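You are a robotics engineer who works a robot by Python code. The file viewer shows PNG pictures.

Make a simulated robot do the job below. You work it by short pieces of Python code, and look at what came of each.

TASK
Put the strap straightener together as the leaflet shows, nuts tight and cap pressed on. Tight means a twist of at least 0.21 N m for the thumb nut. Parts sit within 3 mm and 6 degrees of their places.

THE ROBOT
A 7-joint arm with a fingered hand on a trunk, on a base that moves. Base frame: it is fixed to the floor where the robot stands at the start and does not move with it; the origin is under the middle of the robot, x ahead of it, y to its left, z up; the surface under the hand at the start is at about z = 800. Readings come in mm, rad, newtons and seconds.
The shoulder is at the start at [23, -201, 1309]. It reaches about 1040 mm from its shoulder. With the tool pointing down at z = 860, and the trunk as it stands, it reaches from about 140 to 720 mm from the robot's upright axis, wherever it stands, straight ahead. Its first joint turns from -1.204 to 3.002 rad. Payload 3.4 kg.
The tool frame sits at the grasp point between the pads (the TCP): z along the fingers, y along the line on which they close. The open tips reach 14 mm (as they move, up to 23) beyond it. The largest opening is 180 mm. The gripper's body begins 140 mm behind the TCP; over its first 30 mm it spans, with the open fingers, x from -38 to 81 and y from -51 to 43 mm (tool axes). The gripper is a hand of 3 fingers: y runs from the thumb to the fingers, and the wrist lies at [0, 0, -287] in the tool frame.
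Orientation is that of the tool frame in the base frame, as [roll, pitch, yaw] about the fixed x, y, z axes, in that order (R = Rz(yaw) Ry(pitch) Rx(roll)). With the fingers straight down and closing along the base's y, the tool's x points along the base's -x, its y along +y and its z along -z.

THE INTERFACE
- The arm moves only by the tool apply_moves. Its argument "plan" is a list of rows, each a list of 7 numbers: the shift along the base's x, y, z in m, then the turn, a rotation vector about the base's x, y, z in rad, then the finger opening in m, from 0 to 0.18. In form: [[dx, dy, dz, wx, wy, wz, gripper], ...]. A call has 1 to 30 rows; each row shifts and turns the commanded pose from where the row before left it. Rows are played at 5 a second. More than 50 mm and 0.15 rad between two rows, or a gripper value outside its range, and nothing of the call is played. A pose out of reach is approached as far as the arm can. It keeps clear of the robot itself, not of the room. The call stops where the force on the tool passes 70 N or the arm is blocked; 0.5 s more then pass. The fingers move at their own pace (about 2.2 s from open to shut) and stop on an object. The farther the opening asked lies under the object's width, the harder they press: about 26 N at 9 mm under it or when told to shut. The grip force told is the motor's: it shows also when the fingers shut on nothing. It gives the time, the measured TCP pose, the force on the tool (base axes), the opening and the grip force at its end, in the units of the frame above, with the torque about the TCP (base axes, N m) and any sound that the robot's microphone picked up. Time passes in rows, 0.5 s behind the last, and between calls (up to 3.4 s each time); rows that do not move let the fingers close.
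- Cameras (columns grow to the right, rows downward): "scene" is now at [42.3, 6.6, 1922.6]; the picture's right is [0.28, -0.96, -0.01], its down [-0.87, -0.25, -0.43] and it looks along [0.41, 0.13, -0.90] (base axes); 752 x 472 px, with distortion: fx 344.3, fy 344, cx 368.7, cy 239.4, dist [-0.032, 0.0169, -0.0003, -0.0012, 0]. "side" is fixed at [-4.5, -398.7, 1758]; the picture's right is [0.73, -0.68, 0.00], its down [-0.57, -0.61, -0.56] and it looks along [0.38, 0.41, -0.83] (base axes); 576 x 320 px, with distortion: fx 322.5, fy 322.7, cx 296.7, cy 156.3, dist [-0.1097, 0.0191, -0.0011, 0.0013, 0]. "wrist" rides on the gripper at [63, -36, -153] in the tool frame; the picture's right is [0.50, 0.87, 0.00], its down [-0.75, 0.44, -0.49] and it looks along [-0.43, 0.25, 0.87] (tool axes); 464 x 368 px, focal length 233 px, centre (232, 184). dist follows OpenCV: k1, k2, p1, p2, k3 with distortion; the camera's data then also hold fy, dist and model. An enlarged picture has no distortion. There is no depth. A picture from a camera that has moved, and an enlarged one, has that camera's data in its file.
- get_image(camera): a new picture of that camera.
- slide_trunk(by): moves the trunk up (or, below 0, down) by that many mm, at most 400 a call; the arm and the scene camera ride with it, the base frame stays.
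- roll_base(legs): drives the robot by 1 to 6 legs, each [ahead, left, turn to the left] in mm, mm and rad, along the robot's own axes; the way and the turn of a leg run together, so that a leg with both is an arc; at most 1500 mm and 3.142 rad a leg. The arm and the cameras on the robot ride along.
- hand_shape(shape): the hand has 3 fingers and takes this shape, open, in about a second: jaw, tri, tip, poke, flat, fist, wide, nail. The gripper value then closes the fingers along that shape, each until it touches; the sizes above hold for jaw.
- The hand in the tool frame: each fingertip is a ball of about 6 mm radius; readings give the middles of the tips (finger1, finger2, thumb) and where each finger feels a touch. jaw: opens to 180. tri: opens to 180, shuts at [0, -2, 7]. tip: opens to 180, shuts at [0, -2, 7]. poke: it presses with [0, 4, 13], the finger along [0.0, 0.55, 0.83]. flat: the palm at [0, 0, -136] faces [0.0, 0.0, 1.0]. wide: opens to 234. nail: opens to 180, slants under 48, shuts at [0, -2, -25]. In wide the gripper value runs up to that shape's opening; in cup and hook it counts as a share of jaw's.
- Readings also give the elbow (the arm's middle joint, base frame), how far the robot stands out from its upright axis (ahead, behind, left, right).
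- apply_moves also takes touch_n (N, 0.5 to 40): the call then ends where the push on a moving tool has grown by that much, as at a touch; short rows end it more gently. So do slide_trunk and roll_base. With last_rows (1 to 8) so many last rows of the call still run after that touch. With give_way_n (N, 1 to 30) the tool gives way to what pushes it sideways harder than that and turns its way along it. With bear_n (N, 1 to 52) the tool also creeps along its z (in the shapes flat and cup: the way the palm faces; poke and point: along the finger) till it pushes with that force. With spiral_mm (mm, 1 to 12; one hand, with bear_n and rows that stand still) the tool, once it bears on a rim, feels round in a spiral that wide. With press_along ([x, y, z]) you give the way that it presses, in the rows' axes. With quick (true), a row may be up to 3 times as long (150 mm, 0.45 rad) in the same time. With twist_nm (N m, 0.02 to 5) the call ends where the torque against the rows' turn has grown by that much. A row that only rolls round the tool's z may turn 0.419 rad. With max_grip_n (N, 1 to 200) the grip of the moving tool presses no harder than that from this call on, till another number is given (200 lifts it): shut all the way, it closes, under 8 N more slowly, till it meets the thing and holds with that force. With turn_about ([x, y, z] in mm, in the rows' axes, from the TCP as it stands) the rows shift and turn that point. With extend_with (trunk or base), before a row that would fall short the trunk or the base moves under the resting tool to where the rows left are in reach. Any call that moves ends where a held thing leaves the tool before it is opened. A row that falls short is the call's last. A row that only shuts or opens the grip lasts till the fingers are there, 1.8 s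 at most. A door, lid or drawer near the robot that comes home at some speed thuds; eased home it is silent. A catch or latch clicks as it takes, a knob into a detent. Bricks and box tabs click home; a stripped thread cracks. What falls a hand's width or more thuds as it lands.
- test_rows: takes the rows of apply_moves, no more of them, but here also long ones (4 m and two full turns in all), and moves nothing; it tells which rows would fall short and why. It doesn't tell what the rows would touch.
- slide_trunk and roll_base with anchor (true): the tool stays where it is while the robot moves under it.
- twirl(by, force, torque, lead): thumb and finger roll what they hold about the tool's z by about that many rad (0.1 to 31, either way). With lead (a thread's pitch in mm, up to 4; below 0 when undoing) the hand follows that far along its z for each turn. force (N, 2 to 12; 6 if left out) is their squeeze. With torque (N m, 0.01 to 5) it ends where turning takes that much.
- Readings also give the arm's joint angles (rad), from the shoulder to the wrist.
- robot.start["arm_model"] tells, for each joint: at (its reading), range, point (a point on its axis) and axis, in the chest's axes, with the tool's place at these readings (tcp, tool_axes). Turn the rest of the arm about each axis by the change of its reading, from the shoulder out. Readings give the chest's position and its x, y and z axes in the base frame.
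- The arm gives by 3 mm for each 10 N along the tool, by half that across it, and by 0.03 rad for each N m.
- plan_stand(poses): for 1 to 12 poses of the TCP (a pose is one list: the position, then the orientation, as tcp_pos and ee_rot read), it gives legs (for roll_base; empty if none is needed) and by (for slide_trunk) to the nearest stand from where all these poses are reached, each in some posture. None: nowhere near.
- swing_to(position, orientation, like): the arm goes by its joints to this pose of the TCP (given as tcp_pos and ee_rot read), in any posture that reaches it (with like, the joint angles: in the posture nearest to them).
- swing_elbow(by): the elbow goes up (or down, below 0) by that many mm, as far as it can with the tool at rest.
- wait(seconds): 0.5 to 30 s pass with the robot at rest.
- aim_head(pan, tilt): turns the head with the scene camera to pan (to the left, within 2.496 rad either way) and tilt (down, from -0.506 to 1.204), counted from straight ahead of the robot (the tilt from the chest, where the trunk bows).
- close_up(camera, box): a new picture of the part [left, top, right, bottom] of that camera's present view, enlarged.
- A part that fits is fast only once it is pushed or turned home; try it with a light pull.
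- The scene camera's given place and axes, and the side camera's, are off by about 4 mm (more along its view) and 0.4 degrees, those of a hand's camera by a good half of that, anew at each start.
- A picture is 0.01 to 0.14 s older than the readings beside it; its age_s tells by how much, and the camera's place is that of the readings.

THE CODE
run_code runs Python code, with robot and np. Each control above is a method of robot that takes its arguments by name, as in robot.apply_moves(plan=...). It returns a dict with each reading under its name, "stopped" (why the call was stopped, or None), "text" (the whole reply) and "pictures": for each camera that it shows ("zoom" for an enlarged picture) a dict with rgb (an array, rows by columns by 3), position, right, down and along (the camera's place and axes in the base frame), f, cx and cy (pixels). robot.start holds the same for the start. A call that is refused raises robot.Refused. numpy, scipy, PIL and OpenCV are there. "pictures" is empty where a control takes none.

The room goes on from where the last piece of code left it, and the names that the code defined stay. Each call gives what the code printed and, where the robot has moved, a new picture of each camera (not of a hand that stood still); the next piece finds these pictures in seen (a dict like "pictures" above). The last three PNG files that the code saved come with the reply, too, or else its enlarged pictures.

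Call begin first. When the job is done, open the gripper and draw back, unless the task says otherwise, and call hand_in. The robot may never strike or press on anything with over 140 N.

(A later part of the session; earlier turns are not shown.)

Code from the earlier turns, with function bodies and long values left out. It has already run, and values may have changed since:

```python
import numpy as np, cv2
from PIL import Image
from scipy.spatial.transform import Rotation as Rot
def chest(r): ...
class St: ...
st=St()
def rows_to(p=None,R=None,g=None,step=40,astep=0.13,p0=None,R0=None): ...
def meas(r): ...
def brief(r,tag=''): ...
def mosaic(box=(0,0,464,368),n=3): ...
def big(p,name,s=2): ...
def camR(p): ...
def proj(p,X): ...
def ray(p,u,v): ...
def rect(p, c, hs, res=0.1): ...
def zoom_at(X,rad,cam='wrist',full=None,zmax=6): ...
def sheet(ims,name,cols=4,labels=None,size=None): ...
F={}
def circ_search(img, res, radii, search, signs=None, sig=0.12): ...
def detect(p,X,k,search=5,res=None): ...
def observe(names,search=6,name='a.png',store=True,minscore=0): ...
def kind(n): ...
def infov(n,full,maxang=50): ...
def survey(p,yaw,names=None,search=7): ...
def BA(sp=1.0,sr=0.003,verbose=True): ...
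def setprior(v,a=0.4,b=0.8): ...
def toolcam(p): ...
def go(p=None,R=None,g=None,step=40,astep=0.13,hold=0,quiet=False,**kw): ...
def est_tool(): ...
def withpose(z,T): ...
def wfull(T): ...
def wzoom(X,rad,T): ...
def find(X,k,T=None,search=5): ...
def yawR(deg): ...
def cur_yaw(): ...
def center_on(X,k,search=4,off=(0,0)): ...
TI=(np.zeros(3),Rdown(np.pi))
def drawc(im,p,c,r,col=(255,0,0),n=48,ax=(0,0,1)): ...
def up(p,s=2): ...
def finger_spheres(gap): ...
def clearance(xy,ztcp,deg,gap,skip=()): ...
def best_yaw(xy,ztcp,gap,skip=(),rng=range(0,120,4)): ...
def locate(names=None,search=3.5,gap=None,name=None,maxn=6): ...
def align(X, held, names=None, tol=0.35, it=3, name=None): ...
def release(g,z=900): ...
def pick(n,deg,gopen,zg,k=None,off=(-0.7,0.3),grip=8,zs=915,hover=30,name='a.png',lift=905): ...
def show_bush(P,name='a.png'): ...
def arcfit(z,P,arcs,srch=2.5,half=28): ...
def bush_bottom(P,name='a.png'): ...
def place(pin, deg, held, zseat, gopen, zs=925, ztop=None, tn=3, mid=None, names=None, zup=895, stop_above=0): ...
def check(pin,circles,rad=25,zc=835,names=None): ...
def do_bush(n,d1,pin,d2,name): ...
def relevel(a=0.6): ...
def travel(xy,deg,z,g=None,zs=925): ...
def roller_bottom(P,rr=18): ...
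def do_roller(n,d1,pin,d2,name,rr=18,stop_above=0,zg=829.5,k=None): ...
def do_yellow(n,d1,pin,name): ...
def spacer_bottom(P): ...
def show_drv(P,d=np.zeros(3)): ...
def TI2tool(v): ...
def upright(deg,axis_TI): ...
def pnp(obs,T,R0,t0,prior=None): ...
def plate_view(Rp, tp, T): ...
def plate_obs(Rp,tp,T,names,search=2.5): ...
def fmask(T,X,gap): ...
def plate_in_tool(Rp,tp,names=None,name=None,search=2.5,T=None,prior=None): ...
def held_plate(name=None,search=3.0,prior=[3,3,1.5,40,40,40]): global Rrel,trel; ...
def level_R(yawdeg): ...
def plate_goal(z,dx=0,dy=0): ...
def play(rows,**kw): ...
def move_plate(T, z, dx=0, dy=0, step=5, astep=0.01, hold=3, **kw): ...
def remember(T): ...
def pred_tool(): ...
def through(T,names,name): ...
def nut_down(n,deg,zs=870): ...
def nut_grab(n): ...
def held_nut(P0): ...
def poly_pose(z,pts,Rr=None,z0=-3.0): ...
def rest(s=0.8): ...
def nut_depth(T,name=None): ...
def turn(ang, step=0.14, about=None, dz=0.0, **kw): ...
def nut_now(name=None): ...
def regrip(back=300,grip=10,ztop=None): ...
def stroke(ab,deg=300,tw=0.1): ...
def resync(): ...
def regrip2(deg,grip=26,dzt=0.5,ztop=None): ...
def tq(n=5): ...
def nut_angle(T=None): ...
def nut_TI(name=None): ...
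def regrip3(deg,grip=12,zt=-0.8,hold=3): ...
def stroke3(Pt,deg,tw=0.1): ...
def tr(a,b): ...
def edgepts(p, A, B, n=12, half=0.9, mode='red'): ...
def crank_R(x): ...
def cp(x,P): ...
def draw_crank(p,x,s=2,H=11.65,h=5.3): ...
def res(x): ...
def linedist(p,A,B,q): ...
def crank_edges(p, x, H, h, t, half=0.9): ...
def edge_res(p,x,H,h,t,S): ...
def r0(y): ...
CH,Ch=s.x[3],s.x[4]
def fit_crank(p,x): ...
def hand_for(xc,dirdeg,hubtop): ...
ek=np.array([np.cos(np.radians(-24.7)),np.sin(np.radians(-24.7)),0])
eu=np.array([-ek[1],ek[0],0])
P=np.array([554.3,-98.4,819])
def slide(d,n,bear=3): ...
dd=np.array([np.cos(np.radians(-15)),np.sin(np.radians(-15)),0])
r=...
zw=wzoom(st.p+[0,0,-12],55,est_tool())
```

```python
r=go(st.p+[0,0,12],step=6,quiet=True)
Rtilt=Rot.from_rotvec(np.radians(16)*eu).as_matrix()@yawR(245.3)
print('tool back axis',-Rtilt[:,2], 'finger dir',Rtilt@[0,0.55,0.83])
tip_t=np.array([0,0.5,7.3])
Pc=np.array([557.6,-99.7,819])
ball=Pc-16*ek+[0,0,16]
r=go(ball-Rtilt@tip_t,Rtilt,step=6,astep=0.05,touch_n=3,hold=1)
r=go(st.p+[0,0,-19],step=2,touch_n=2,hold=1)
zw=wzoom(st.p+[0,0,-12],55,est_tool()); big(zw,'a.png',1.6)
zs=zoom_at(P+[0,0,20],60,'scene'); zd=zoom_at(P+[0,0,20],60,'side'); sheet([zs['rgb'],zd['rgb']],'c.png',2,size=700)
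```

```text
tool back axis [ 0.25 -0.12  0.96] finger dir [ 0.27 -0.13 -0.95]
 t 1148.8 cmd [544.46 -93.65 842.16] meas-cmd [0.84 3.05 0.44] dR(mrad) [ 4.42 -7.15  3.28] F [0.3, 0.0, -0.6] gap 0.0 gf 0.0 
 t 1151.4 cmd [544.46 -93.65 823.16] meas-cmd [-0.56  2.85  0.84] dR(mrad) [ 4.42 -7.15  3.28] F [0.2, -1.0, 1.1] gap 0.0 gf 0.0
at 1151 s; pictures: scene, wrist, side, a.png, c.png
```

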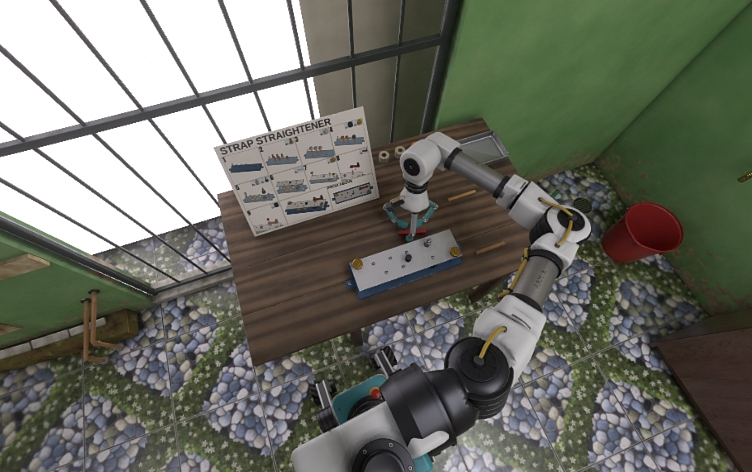

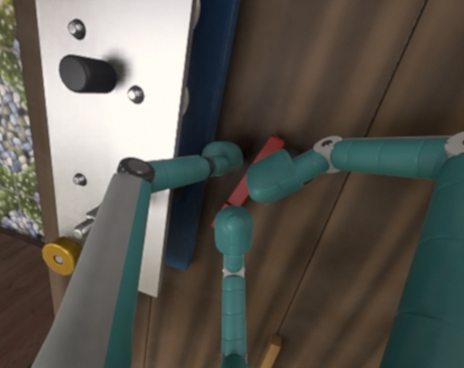

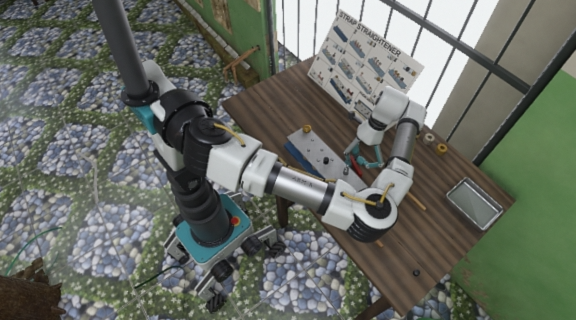

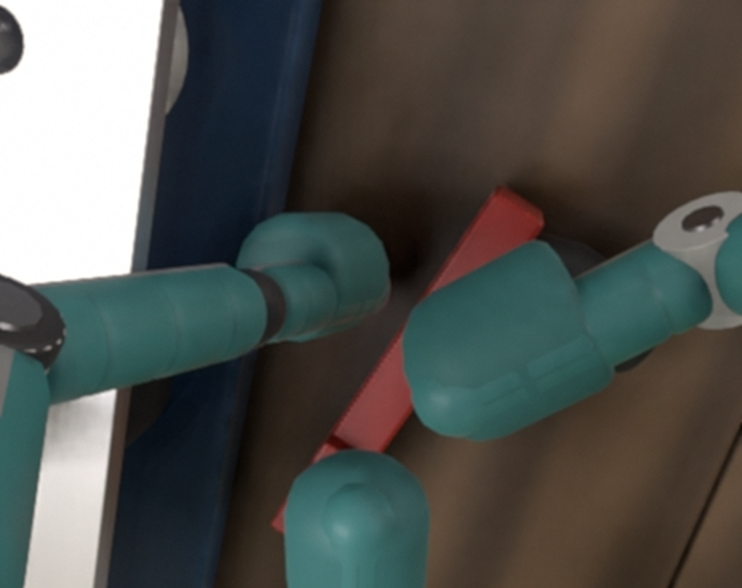

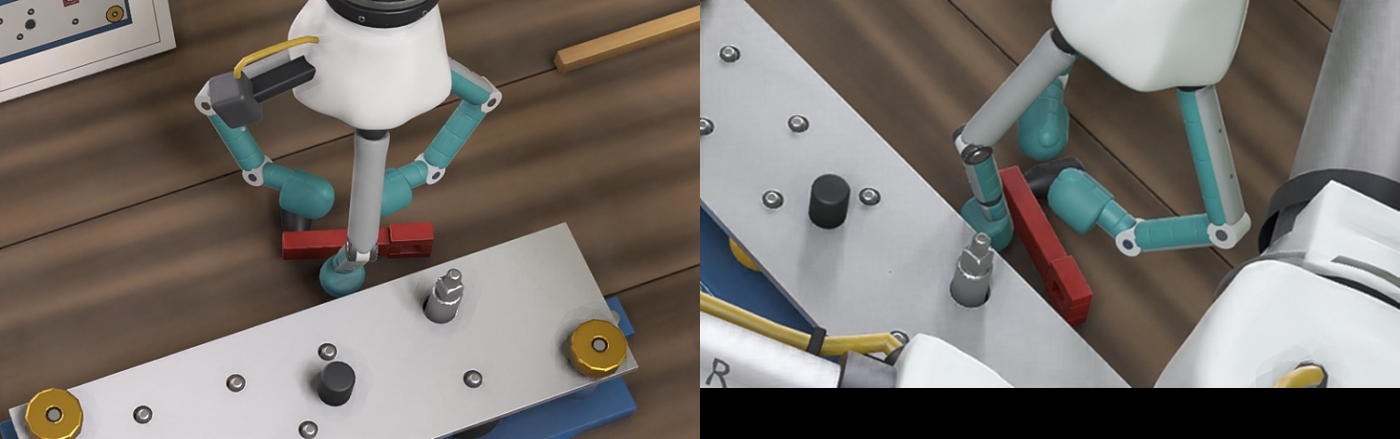

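```python
r=go(st.p+[0,0,-2]-2*eu,step=2,touch_n=2,quiet=True)
r=go(st.p+42*ek,step=3,touch_n=4,hold=1)
zs=zoom_at(st.p+[0,0,0],80,'scene'); zd=zoom_at(st.p,80,'side'); sheet([zs['rgb'],zd['rgb']],'c.png',2,size=700)
```

```text
t 1155.5 cmd [ 581.78 -113.02  821.16] meas-cmd [-0.98  2.42  0.14] dR(mrad) [ 4.42 -7.15  3.28] F [-0.7, 0.2, 0.3] gap 0.0 gf 0.0
at 1155 s; pictures: scene, wrist, side, c.png
```

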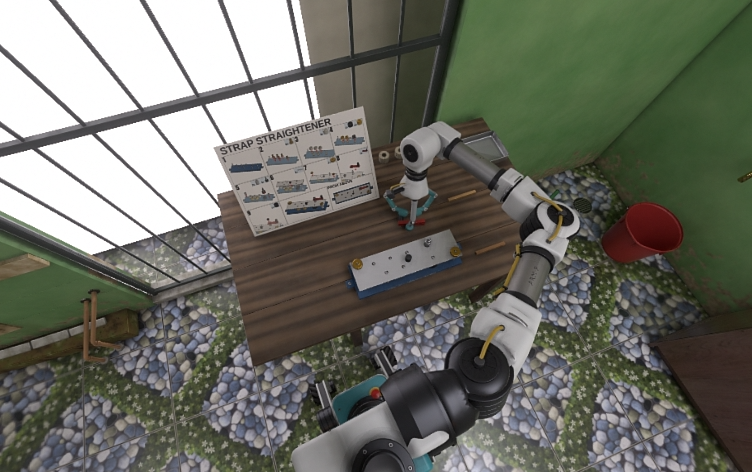

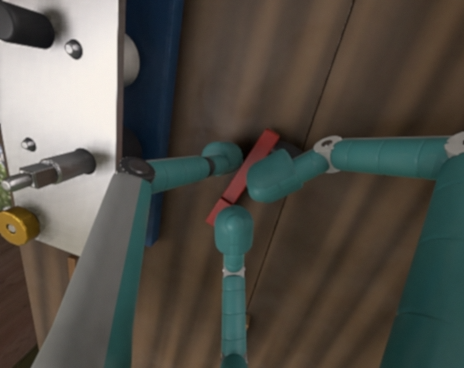

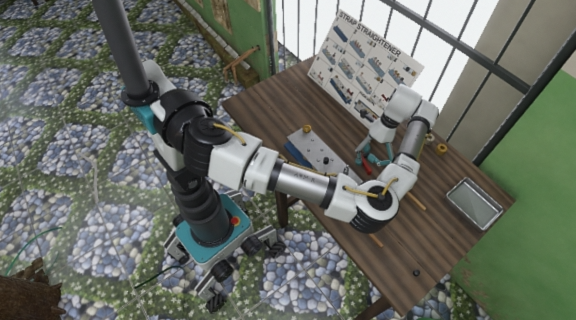

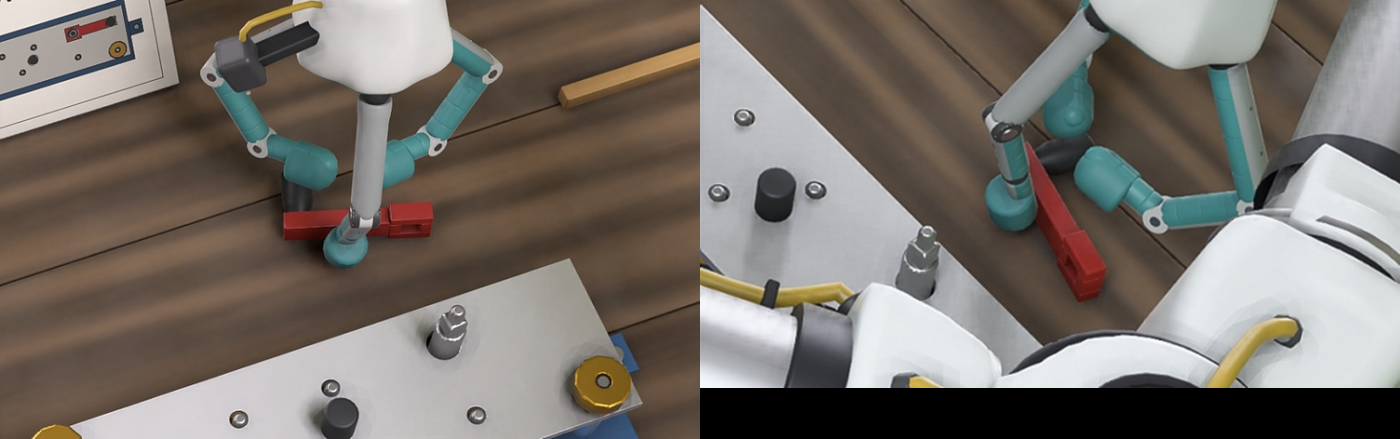

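```python
r=go(st.p+38*ek,step=3,touch_n=4,hold=1)
r=go(st.p-6*ek,step=3,quiet=True)
r=go(st.p+[0,0,30],step=8,quiet=True)
r=go(st.p+[15,-45,25],yawR(245.3),step=15,astep=0.08,hold=2)
def grid(z,c0,hs=60,res=0.125):
    im=rect(z,c0,hs,res)
    for k in range(-hs,hs+1,10):
        q=int((k+hs)/res); 
        cv2.line(im,(q,0),(q,12),(255,255,0),1); cv2.putText(im,str(int(c0[1]-k)),(q-14,26),cv2.FONT_HERSHEY_SIMPLEX,0.4,(255,255,0),1)
        cv2.line(im,(0,q),(12,q),(255,255,0),1); cv2.putText(im,str(int(c0[0]-k)),(14,q+4),cv2.FONT_HERSHEY_SIMPLEX,0.4,(255,255,0),1)
    return im
T=est_tool(); c0=np.array([630,-130,819.])
zw=wzoom(c0,62,T); Image.fromarray(grid(zw,c0)).save('a.png'); print(zw['position'])
```

```text
t 1158.5 cmd [ 616.3  -128.9   821.16] meas-cmd [-0.5   2.4   0.44] dR(mrad) [ 5.33 -7.57  2.28] F [0.9, -0.3, 0.7] gap 0.0 gf 0.0 
 t 1162.2 cmd [ 625.85 -171.39  876.16] meas-cmd [-0.05  1.59 -0.46] dR(mrad) [ 1.65 -3.61  2.3 ] F [0.11, -0.06, 0.22] gap 0.0 gf 0.1 
[ 616.85 -100.39 1027.49]
at 1162 s; pictures: scene, wrist, side, a.png
```

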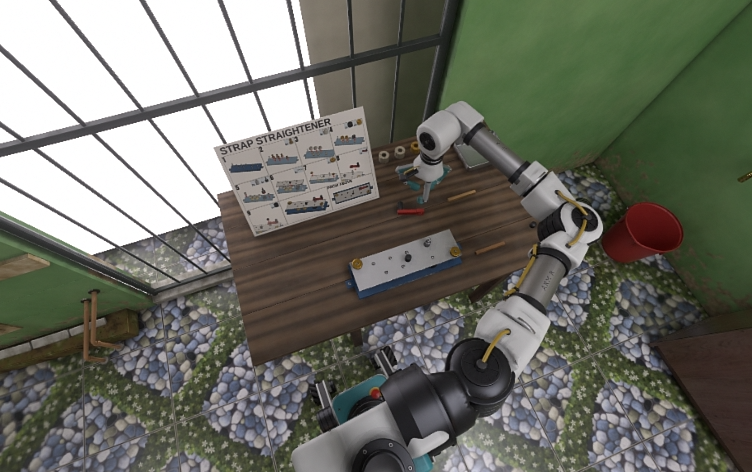

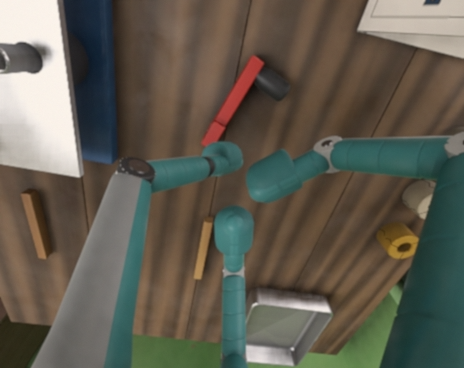

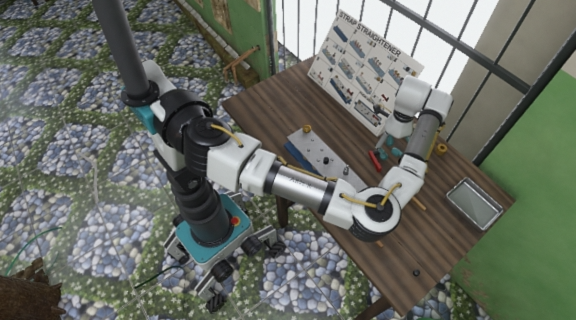

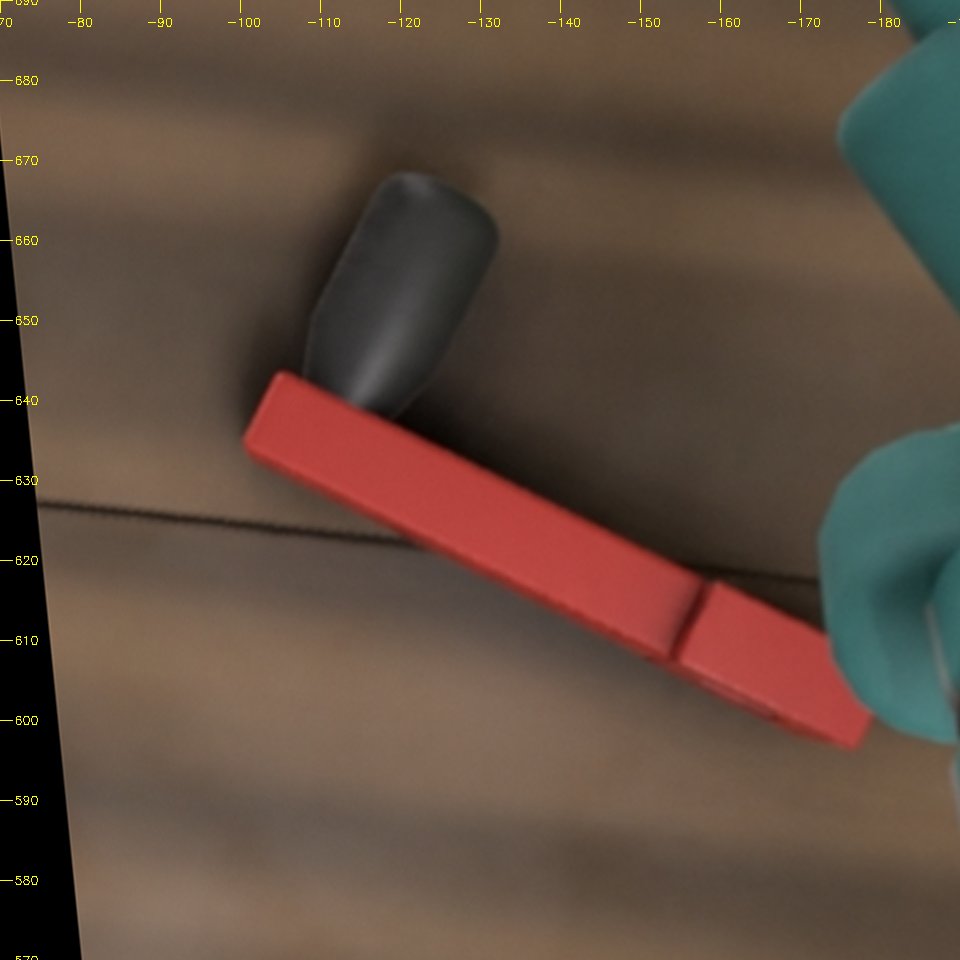

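```python
ek=np.array([np.cos(np.radians(-26.6)),np.sin(np.radians(-26.6)),0]); eu=np.array([-ek[1],ek[0],0])
Pc=np.array([639.1,-102.8,819])-35*eu
R0=yawR(243.4); cen_t=np.array([0,-0.7,7.0])
T=est_tool(); offs=T[0]-st.p; offs[2]=0; print(offs)
tgt=Pc+2.5*ek+[0,0,7.3+8]-R0@cen_t-offs
r=go([tgt[0],tgt[1],860],R0,step=15,quiet=True)
r=go(tgt,step=6,touch_n=3,hold=1,quiet=True)
r=go(st.p+[0,0,-12],step=1.0,touch_n=3,hold=1)
r=rest(0.5); print(r.get('touch'))
def arcpt(th): 
    a=np.radians(th-15); return -26.8*np.sin(a)*ek+np.array([0,0,26.8*np.cos(a)])
st.th=0; st.fz=r['mean force'][2]
def rollto(th1,dth=5,Fz=4.5):
    while st.th<th1-1e-6:
        d=arcpt(st.th+dth)-arcpt(st.th); d[2]+=np.clip((st.fz-Fz)*0.25,-1.0,1.0)
        r=go(st.p+d,step=1.3,hold=3,quiet=True); st.th+=dth
        f=np.array(r.get('mean force') or r['force']); st.fz=f[2]
        print(st.th,'cmd',st.p,'Fk %.2f Fz %.2f'%(f@ek,f[2]),r.get('touch'))
        if f[2]>15 or not r.get('touch'): break
rollto(25)
zw=wzoom(st.p+[0,0,-12],55,est_tool()); big(zw,'a.png',1.6)
zs=zoom_at(st.p+[0,0,0],70,'scene'); zd=zoom_at(st.p,70,'side'); sheet([zs['rgb'],zd['rgb']],'c.png',2,size=700)
```

```text
[-0.02  0.64  0.  ]
 t 1167.4 cmd [ 626.31 -136.17  832.4 ] meas-cmd [-0.61  0.37  0.  ] dR(mrad) [ 0.63 -0.97  9.46] F [-0.7, 0.6, 0.5] gap 0.0 gf 0.1 STOP:stopped in row 12: the force on the tool changed by as much as was asked; the commanded pose now lies on the row's line, as far along as the tool got
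  rest t 1167.9 pos [625.6, -133.8, 833.7] F [0.21, -0.14, 1.08] Tq [0.0, -0.01, 0.02] gap 0.0 gf 0.0
[None, None, [-4.6, -2.3, 15.1]]
5 cmd [ 624.27 -135.14  832.05] Fk -0.19 Fz 1.74 [None, None, [-4.2, -0.3, 13.2]]
10 cmd [ 622.2  -134.11  831.67] Fk 0.24 Fz 2.64 [None, None, [-4.1, -0.7, 14.2]]
15 cmd [ 620.11 -133.06  831.3 ] Fk 0.90 Fz 3.39 [None, None, [-4.0, -1.0, 14.0]]
20 cmd [ 618.02 -132.01  830.92] Fk 0.56 Fz 5.00 [None, None, [-3.6, -0.9, 15.0]]
25 cmd [ 615.95 -130.98  830.74] Fk -0.81 Fz 4.79 [None, None, [-4.3, -1.1, 13.5]]
at 1174 s; pictures: scene, wrist, side, a.png, c.png
```

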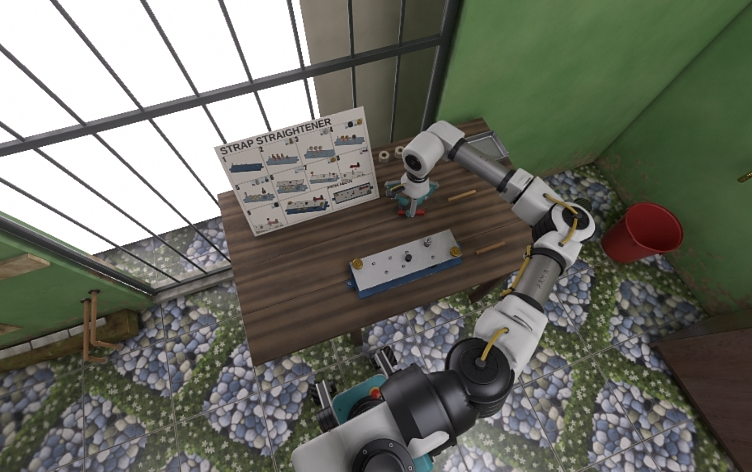

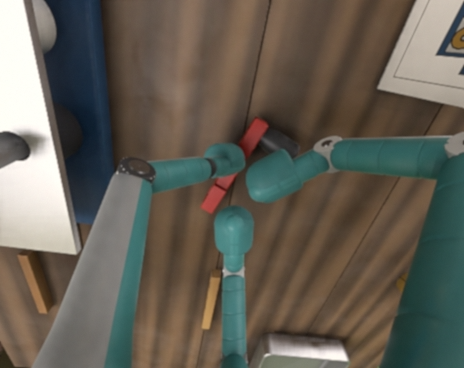

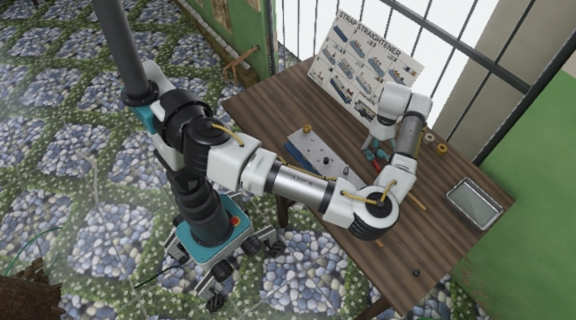

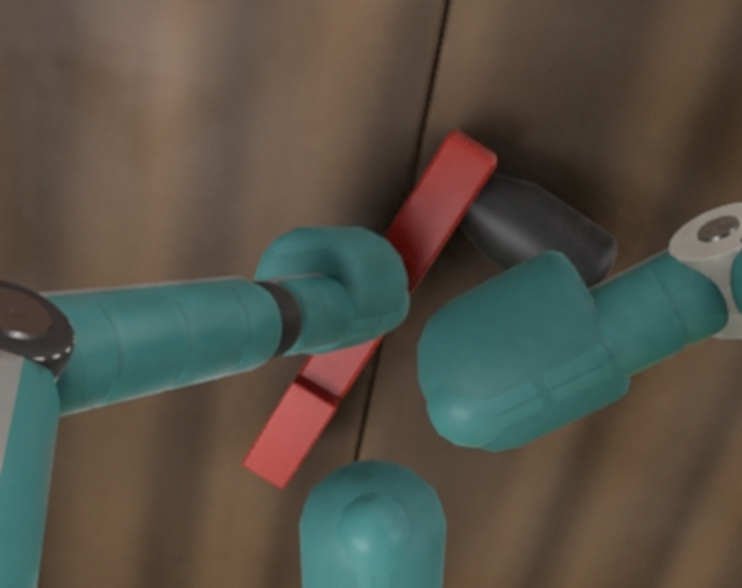

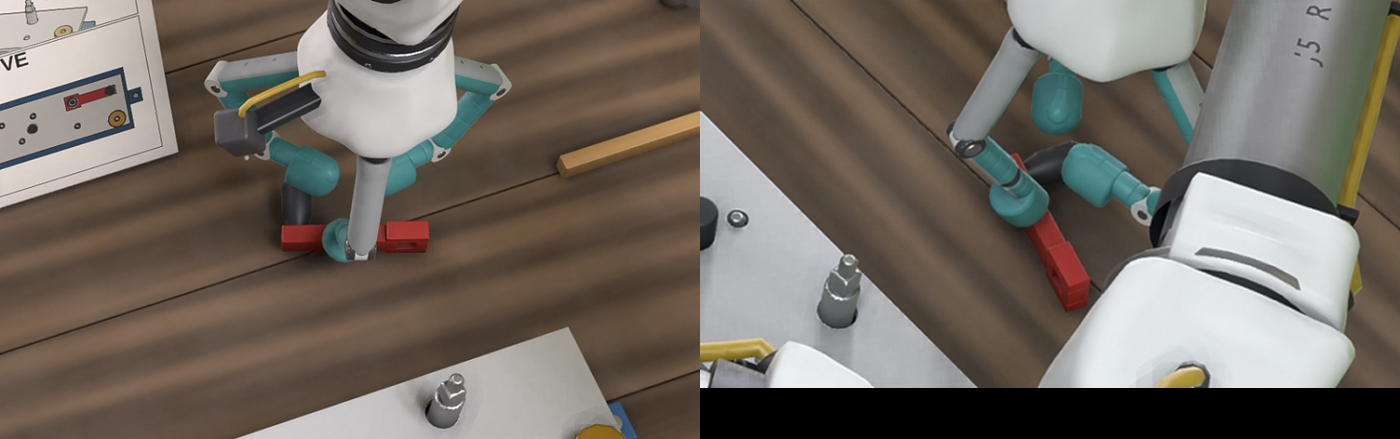

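```python
def crank_model(th,endc,ek):
    # crank lying on its side, rolled by th; endc: centre of the arm end's upper edge when upright
    eu=np.array([-ek[1],ek[0],0]); ez=np.array([0,0,1.])
    piv=np.array([endc[0],endc[1],801.0])-5*ek-71*eu
    sl=np.arctan2(3.3,59)
    def X(P):
        P=np.array(P,float); u,v,w=P.T
        v2=v+12-(u-12)*np.tan(sl); c,s=np.cos(np.radians(th)),np.sin(np.radians(th))
        return piv+u[:,None]*eu+(w*c-v2*s)[:,None]*ek+(w*s+v2*c)[:,None]*ez
    return X
def draw_model(im,p,X,col):
    s=im.shape[1]/p['rgb'].shape[1]
    def L(P,cl=True): cv2.polylines(im,[(proj(p,X(P))*s).astype(np.int32)],cl,col,1)
    L([[12,8,0],[71,8,0],[71,8,10],[12,8,10]]); L([[-12,12,0],[12,12,0],[12,12,10],[-12,12,10]]); L([[71,8,0],[71,-8,0],[71,-8,10],[71,8,10]])
    t=np.linspace(0,2*np.pi,24); L(np.c_[62+8.5*np.cos(t),8.5*np.sin(t),40+0*t]); L(np.c_[62+9*np.cos(t),9*np.sin(t),19+0*t])
endc=np.array([639.1,-102.8,819])
ims=[]
for th in (0,12,25):
    im=up(zw,1.3); draw_model(im,zw,crank_model(th,endc,ek),(0,255,0)); ims.append(im)
for th in (0,12,25):
    im=cv2.resize(zd['rgb'],(603,335)); draw_model(im,zd,crank_model(th,endc,ek),(0,255,0)); ims.append(im)
sheet(ims,'a.png',3,[0,12,25]*2)
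```

```text
at 1174 s; pictures: a.png
```

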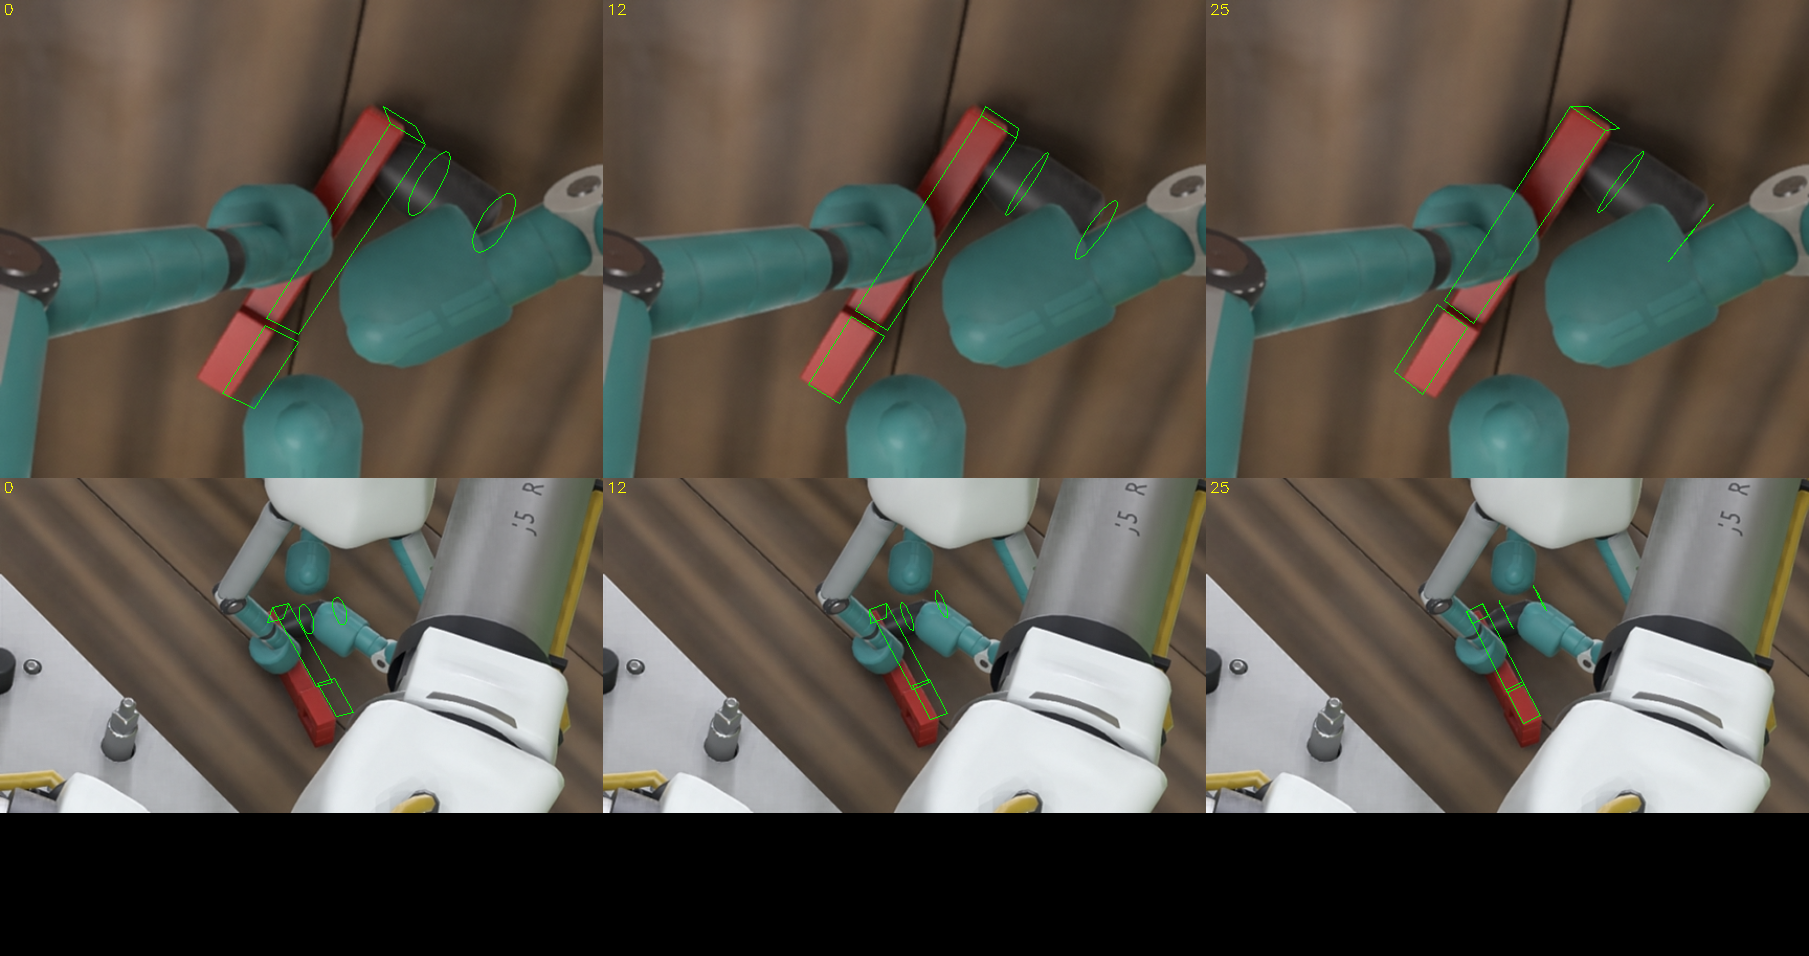

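```python
rollto(70,5,4.0)
zw=wzoom(st.p+[0,0,-12],55,est_tool()); big(zw,'a.png',1.6)
zs=zoom_at(st.p+[0,0,0],70,'scene'); zd=zoom_at(st.p,70,'side'); sheet([zs['rgb'],zd['rgb']],'c.png',2,size=700)
```

```text
30 cmd [ 613.91 -129.95  830.43] Fk -0.70 Fz 2.60 [None, None, [-1.7, 1.0, 12.5]]
35 cmd [ 611.91 -128.96  829.38] Fk -0.02 Fz 0.99 [None, None, [0.5, 4.5, 11.2]]
40 cmd [ 609.98 -127.99  827.73] Fk -0.14 Fz 0.08 None
at 1178 s; pictures: scene, wrist, side, a.png, c.png
```

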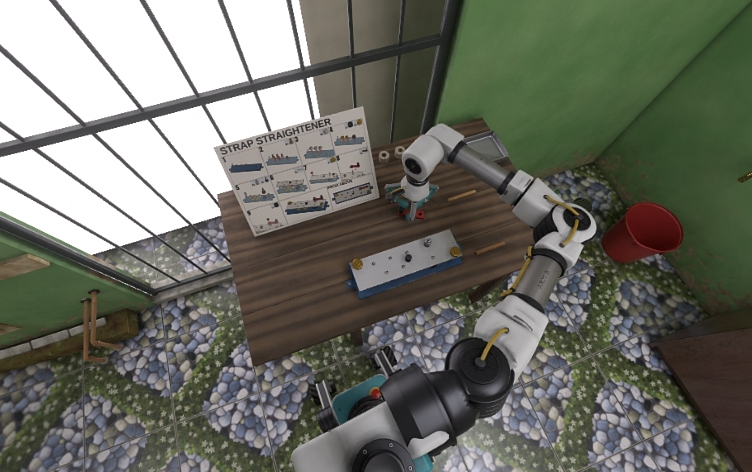

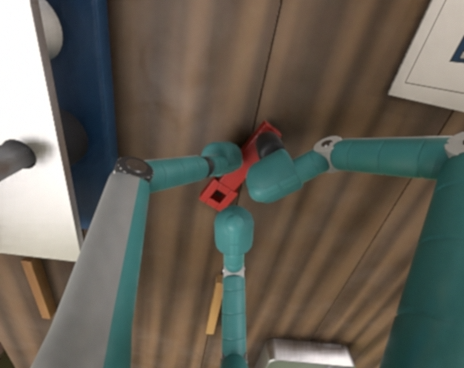

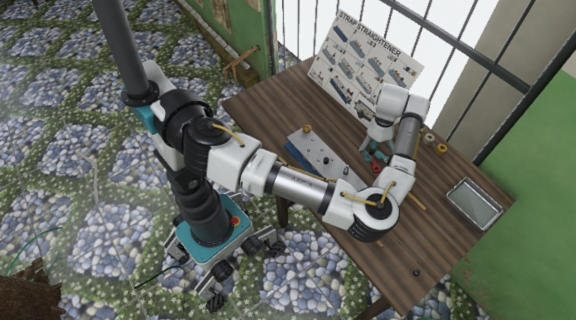

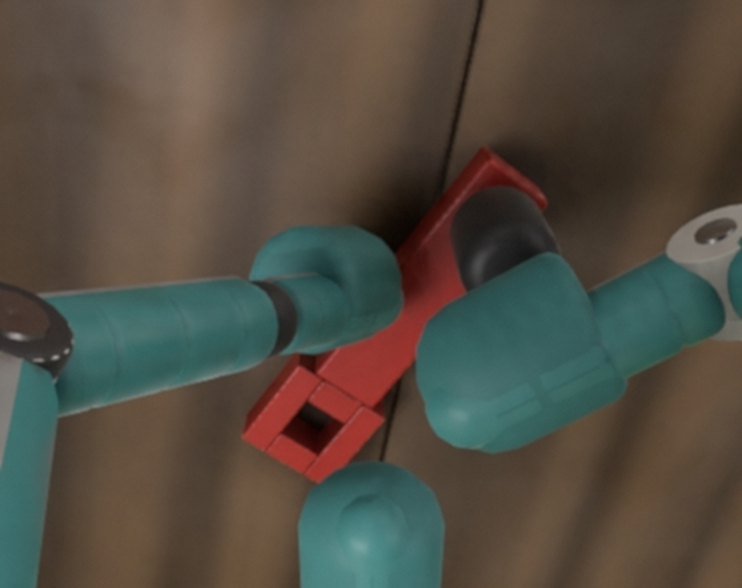

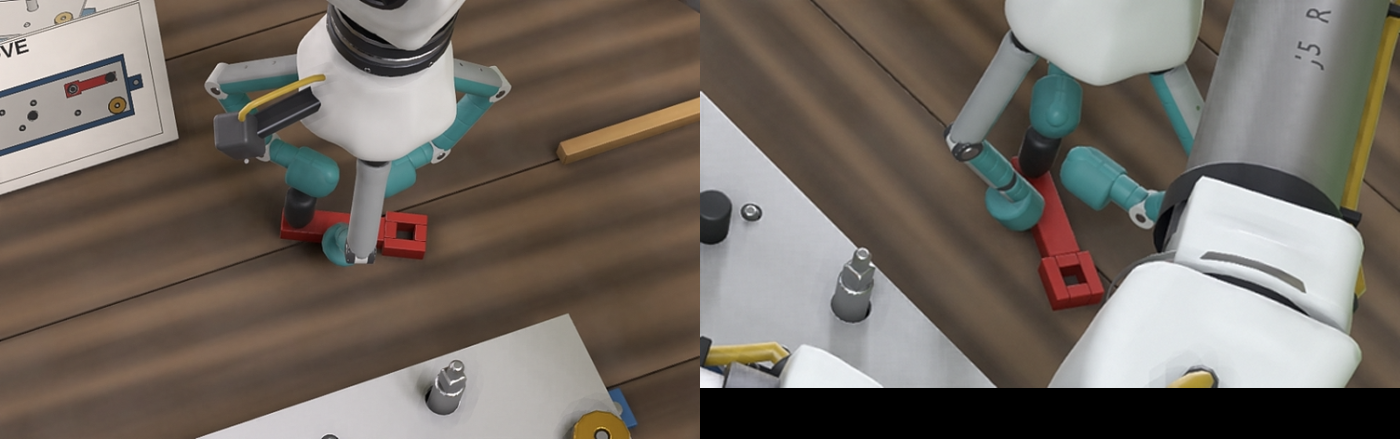

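```python
r=go(st.p-10*ek+[0,0,1],step=3,touch_n=3,quiet=True)
r=go([st.p[0],st.p[1],905],step=15,touch_n=5,hold=1)
r=robot.hand_shape(shape='tip'); st.r=r; st.g=0.18
r=go(g=0.06,hold=2,quiet=True)
r=travel([625,-125],60,900,zs=905)
T=est_tool(); c0=np.array([622,-135,811.])
zw=wzoom(c0,62,T); Image.fromarray(grid(zw,c0)).save('a.png'); print(zw['position'])
```

```text
t 1183.3 cmd [ 601.04 -123.51  905.  ] meas-cmd [1.56 0.71 0.5 ] dR(mrad) [ 0.63 -0.97  9.46] F [0.3, 0.6, -0.8] gap 0.0 gf 0.1 
 t 1193.9 cmd [ 625. -125.  900.] meas-cmd [0.6 1.  0.2] dR(mrad) [ 3.17  3.47 -3.6 ] F [0.11, -0.26, -0.11] gap 58.3 gf 0.1 
[ 627.32 -196.05 1051.34]
at 1194 s; pictures: scene, wrist, side, a.png
```

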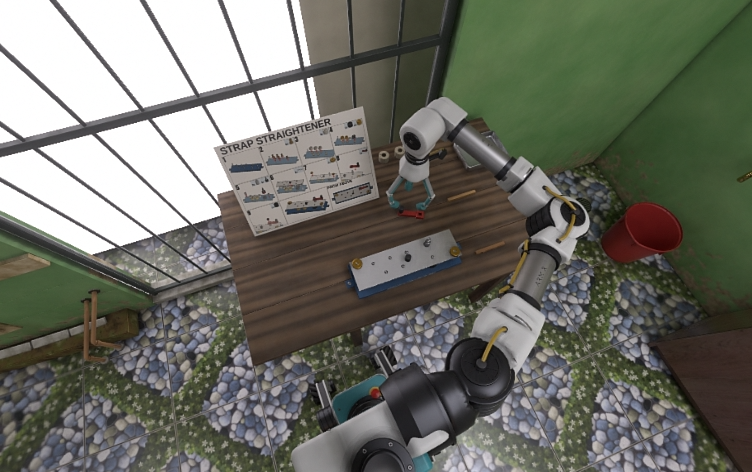

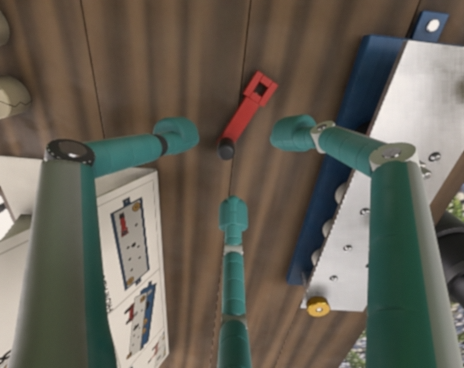

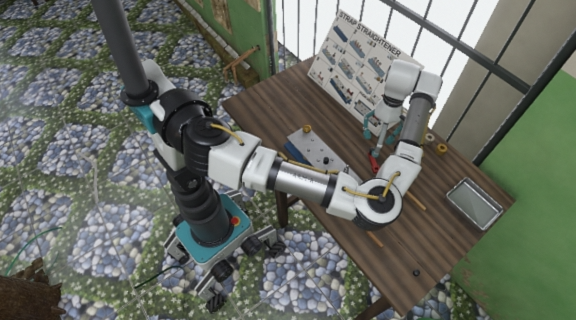

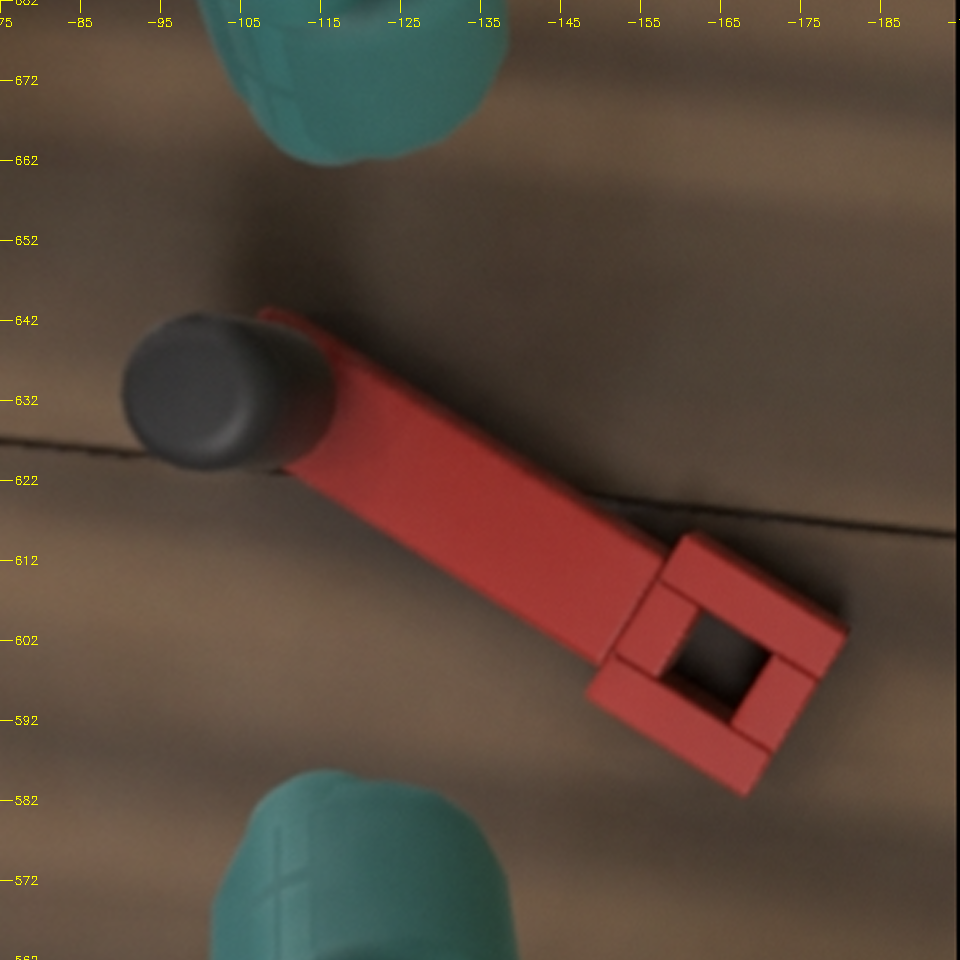

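```python
hub=np.array([599.0,-164.6,811]); ang=58.2
eu=np.array([np.cos(np.radians(ang)),np.sin(np.radians(ang)),0])
F['ck']=hub+62*eu+[0,0,31]; print(F['ck'])
r=travel(F['ck'][:2],ang-30,870,g=0.036,zs=890)
r=go([st.p[0],st.p[1],850],step=8,touch_n=3,hold=1,quiet=True)
def hub_in_hand(x,show=None):
    z=wzoom(x[:3],18,TI); 
    S=None
    # coarse: centroid of the hole from the red mask
    im=rect(z,x[:3],18,0.1).astype(np.float32); red=((im[...,0]-im[...,1])/(im[...,0]+im[...,1]+20))>0.3
    n,lab,stt,cen=cv2.connectedComponentsWithStats((~red).astype(np.uint8))
    c=[i for i in range(1,n) if 5000<stt[i,4]<14000 and stt[i,0]>0 and stt[i,1]>0 and stt[i,0]+stt[i,2]<360 and stt[i,1]+stt[i,3]<360]
    x=x.copy()
    if c: x[0]-=cen[c[0]][1]*0.1-18; x[1]-=cen[c[0]][0]*0.1-18
    else: print('hole not found')
    x=fit_crank(z,x)
    return x,draw_crank(z,x,1,CH,Ch)
T=est_tool(); x=np.r_[TI2tool(T[1].T@(hub-T[0])),30,0,0]
x,im=hub_in_hand(x)
kn=cp(x,[62,0,0]); print('knob in TI',kn)
z=wzoom(np.array([0,0,-15.]),30,TI); im2=up(z,1.5)
for w_,r_ in((9,9),(28,9),(31,6)): drawc(im2,z,cp(x,[62,0,w_]),r_,(0,255,0))
sheet([im,im2],'a.png',2)
```

```text
[ 631.67 -111.91  842.  ]
 t 1196.6 cmd [ 631.67 -111.91  870.  ] meas-cmd [ 1.23 -0.49  1.5 ] dR(mrad) [ 0.87  3.87 -2.59] F [0.04, -0.09, -0.46] gap 34.9 gf 0.0 
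crank [-52.27 -30.92 -39.1   29.61   0.89   0.54] 0.8122300126468465 {'oF': 12, 'oL': 12, 'oR': 12, 'hF': 12, 'hN': 12, 'hL': 12, 'hR': 12}
knob in TI [  1.63  -0.28 -39.69]
at 1198 s; pictures: scene, wrist, side, a.png
```

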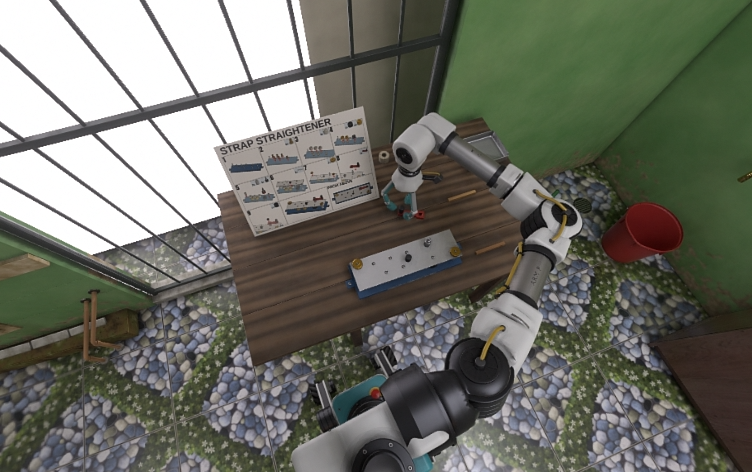

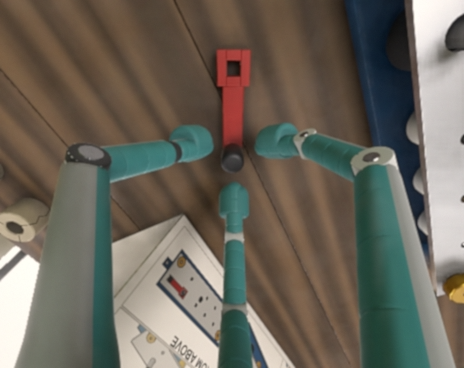

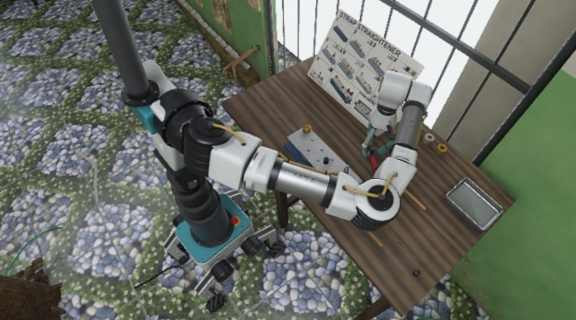

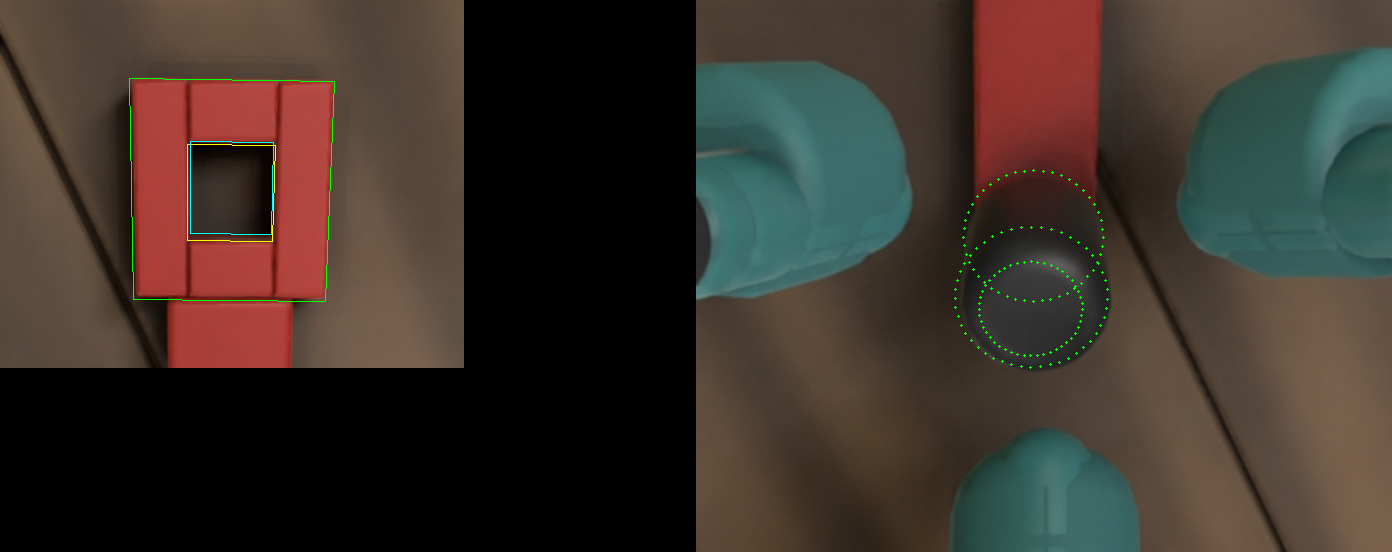

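```python
def dTI(v): return st.R@TI2tool(np.array([v[0],v[1],0.]))
r=go(st.p+dTI(kn[:2]-[-1.0,0.9])*[1,1,0],quiet=True)
r=go([st.p[0],st.p[1],826],step=4,touch_n=3,hold=1)
x=np.r_[-54.8,-30,-15,29.7,0,0]; x,im0=hub_in_hand(x); kn=cp(x,[62,0,0]); print('knob',kn)
e=kn[:2]-[-1.0,0.9]
if np.linalg.norm(e)>0.6:
    r=go(st.p+dTI(e)*[1,1,0],hold=1,quiet=True); x[:2]-=e; x,im0=hub_in_hand(x); print('knob',cp(x,[62,0,0]))
r=go(g=0.0,hold=3,max_grip_n=5); print(r.get('touch'), r['fingertips'])
x1,im1=hub_in_hand(x)
r=go(hold=3,max_grip_n=10); print(r.get('touch'), r['fingertips'])
x2,im2=hub_in_hand(x1)
z=wzoom(np.array([0,0,-4.]),30,TI)
sheet([im0,im1,im2,z['rgb']],'a.png',2)
```

```text
t 1200.6 cmd [ 634.55 -111.7   826.  ] meas-cmd [1.45 2.3  0.1 ] dR(mrad) [ 0.87  3.87 -2.59] F [-0.2, 0.4, -0.2] gap 34.9 gf 0.0 
crank [-56.31 -30.66 -14.65  29.45   0.29   0.28] 1.005467528239104 {'oF': 12, 'oL': 12, 'oR': 12, 'hF': 12, 'hN': 12, 'hL': 12, 'hR': 12}
knob [ -2.32  -0.17 -14.95]
crank [-55.13 -29.51 -14.74  29.63   0.87   0.39] 1.2239430351415317 {'oF': 12, 'oL': 12, 'oR': 12, 'hF': 12, 'hN': 12, 'hL': 12, 'hR': 12}
knob [ -1.24   1.14 -15.16]
 t 1203.0 cmd [ 633.89 -113.28  826.  ] meas-cmd [0.41 1.58 0.6 ] dR(mrad) [ 0.87  3.87 -2.59] F [0.19, 0.02, -0.02] gap 12.9 gf 4.5 
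[[8.4, 3.9, 7.0], [-7.1, 3.4, 6.3], [-0.6, -8.2, 5.0]] [[11.0, 6.1, 8.2], [-10.9, 5.9, 7.1], [-0.3, -12.2, 7.1]]
crank [-54.84 -30.68 -14.19  29.37   0.81  -0.7 ] 1.3382359232247387 {'oF': 12, 'oL': 12, 'oR': 12, 'hF': 12, 'hN': 12, 'hL': 12, 'hR': 12}
 t 1203.9 cmd [ 633.89 -113.28  826.  ] meas-cmd [0.41 1.48 0.5 ] dR(mrad) [ 0.87  3.87 -2.59] F [-0.04, -0.34, 0.0] gap 11.8 gf 10.0 
[[7.3, 3.6, 7.0], [-7.4, 4.9, 5.4], [-0.2, -6.8, 4.4]] [[11.0, 6.1, 8.2], [-10.9, 5.9, 7.1], [0.0, -10.6, 6.5]]
crank [-54.33 -31.4  -13.95  30.26   0.9   -0.61] 1.4456719859389617 {'oF': 12, 'oL': 12, 'oR': 12, 'hF': 12, 'hN': 12, 'hL': 12, 'hR': 12}
at 1204 s; pictures: scene, wrist, side, a.png
```

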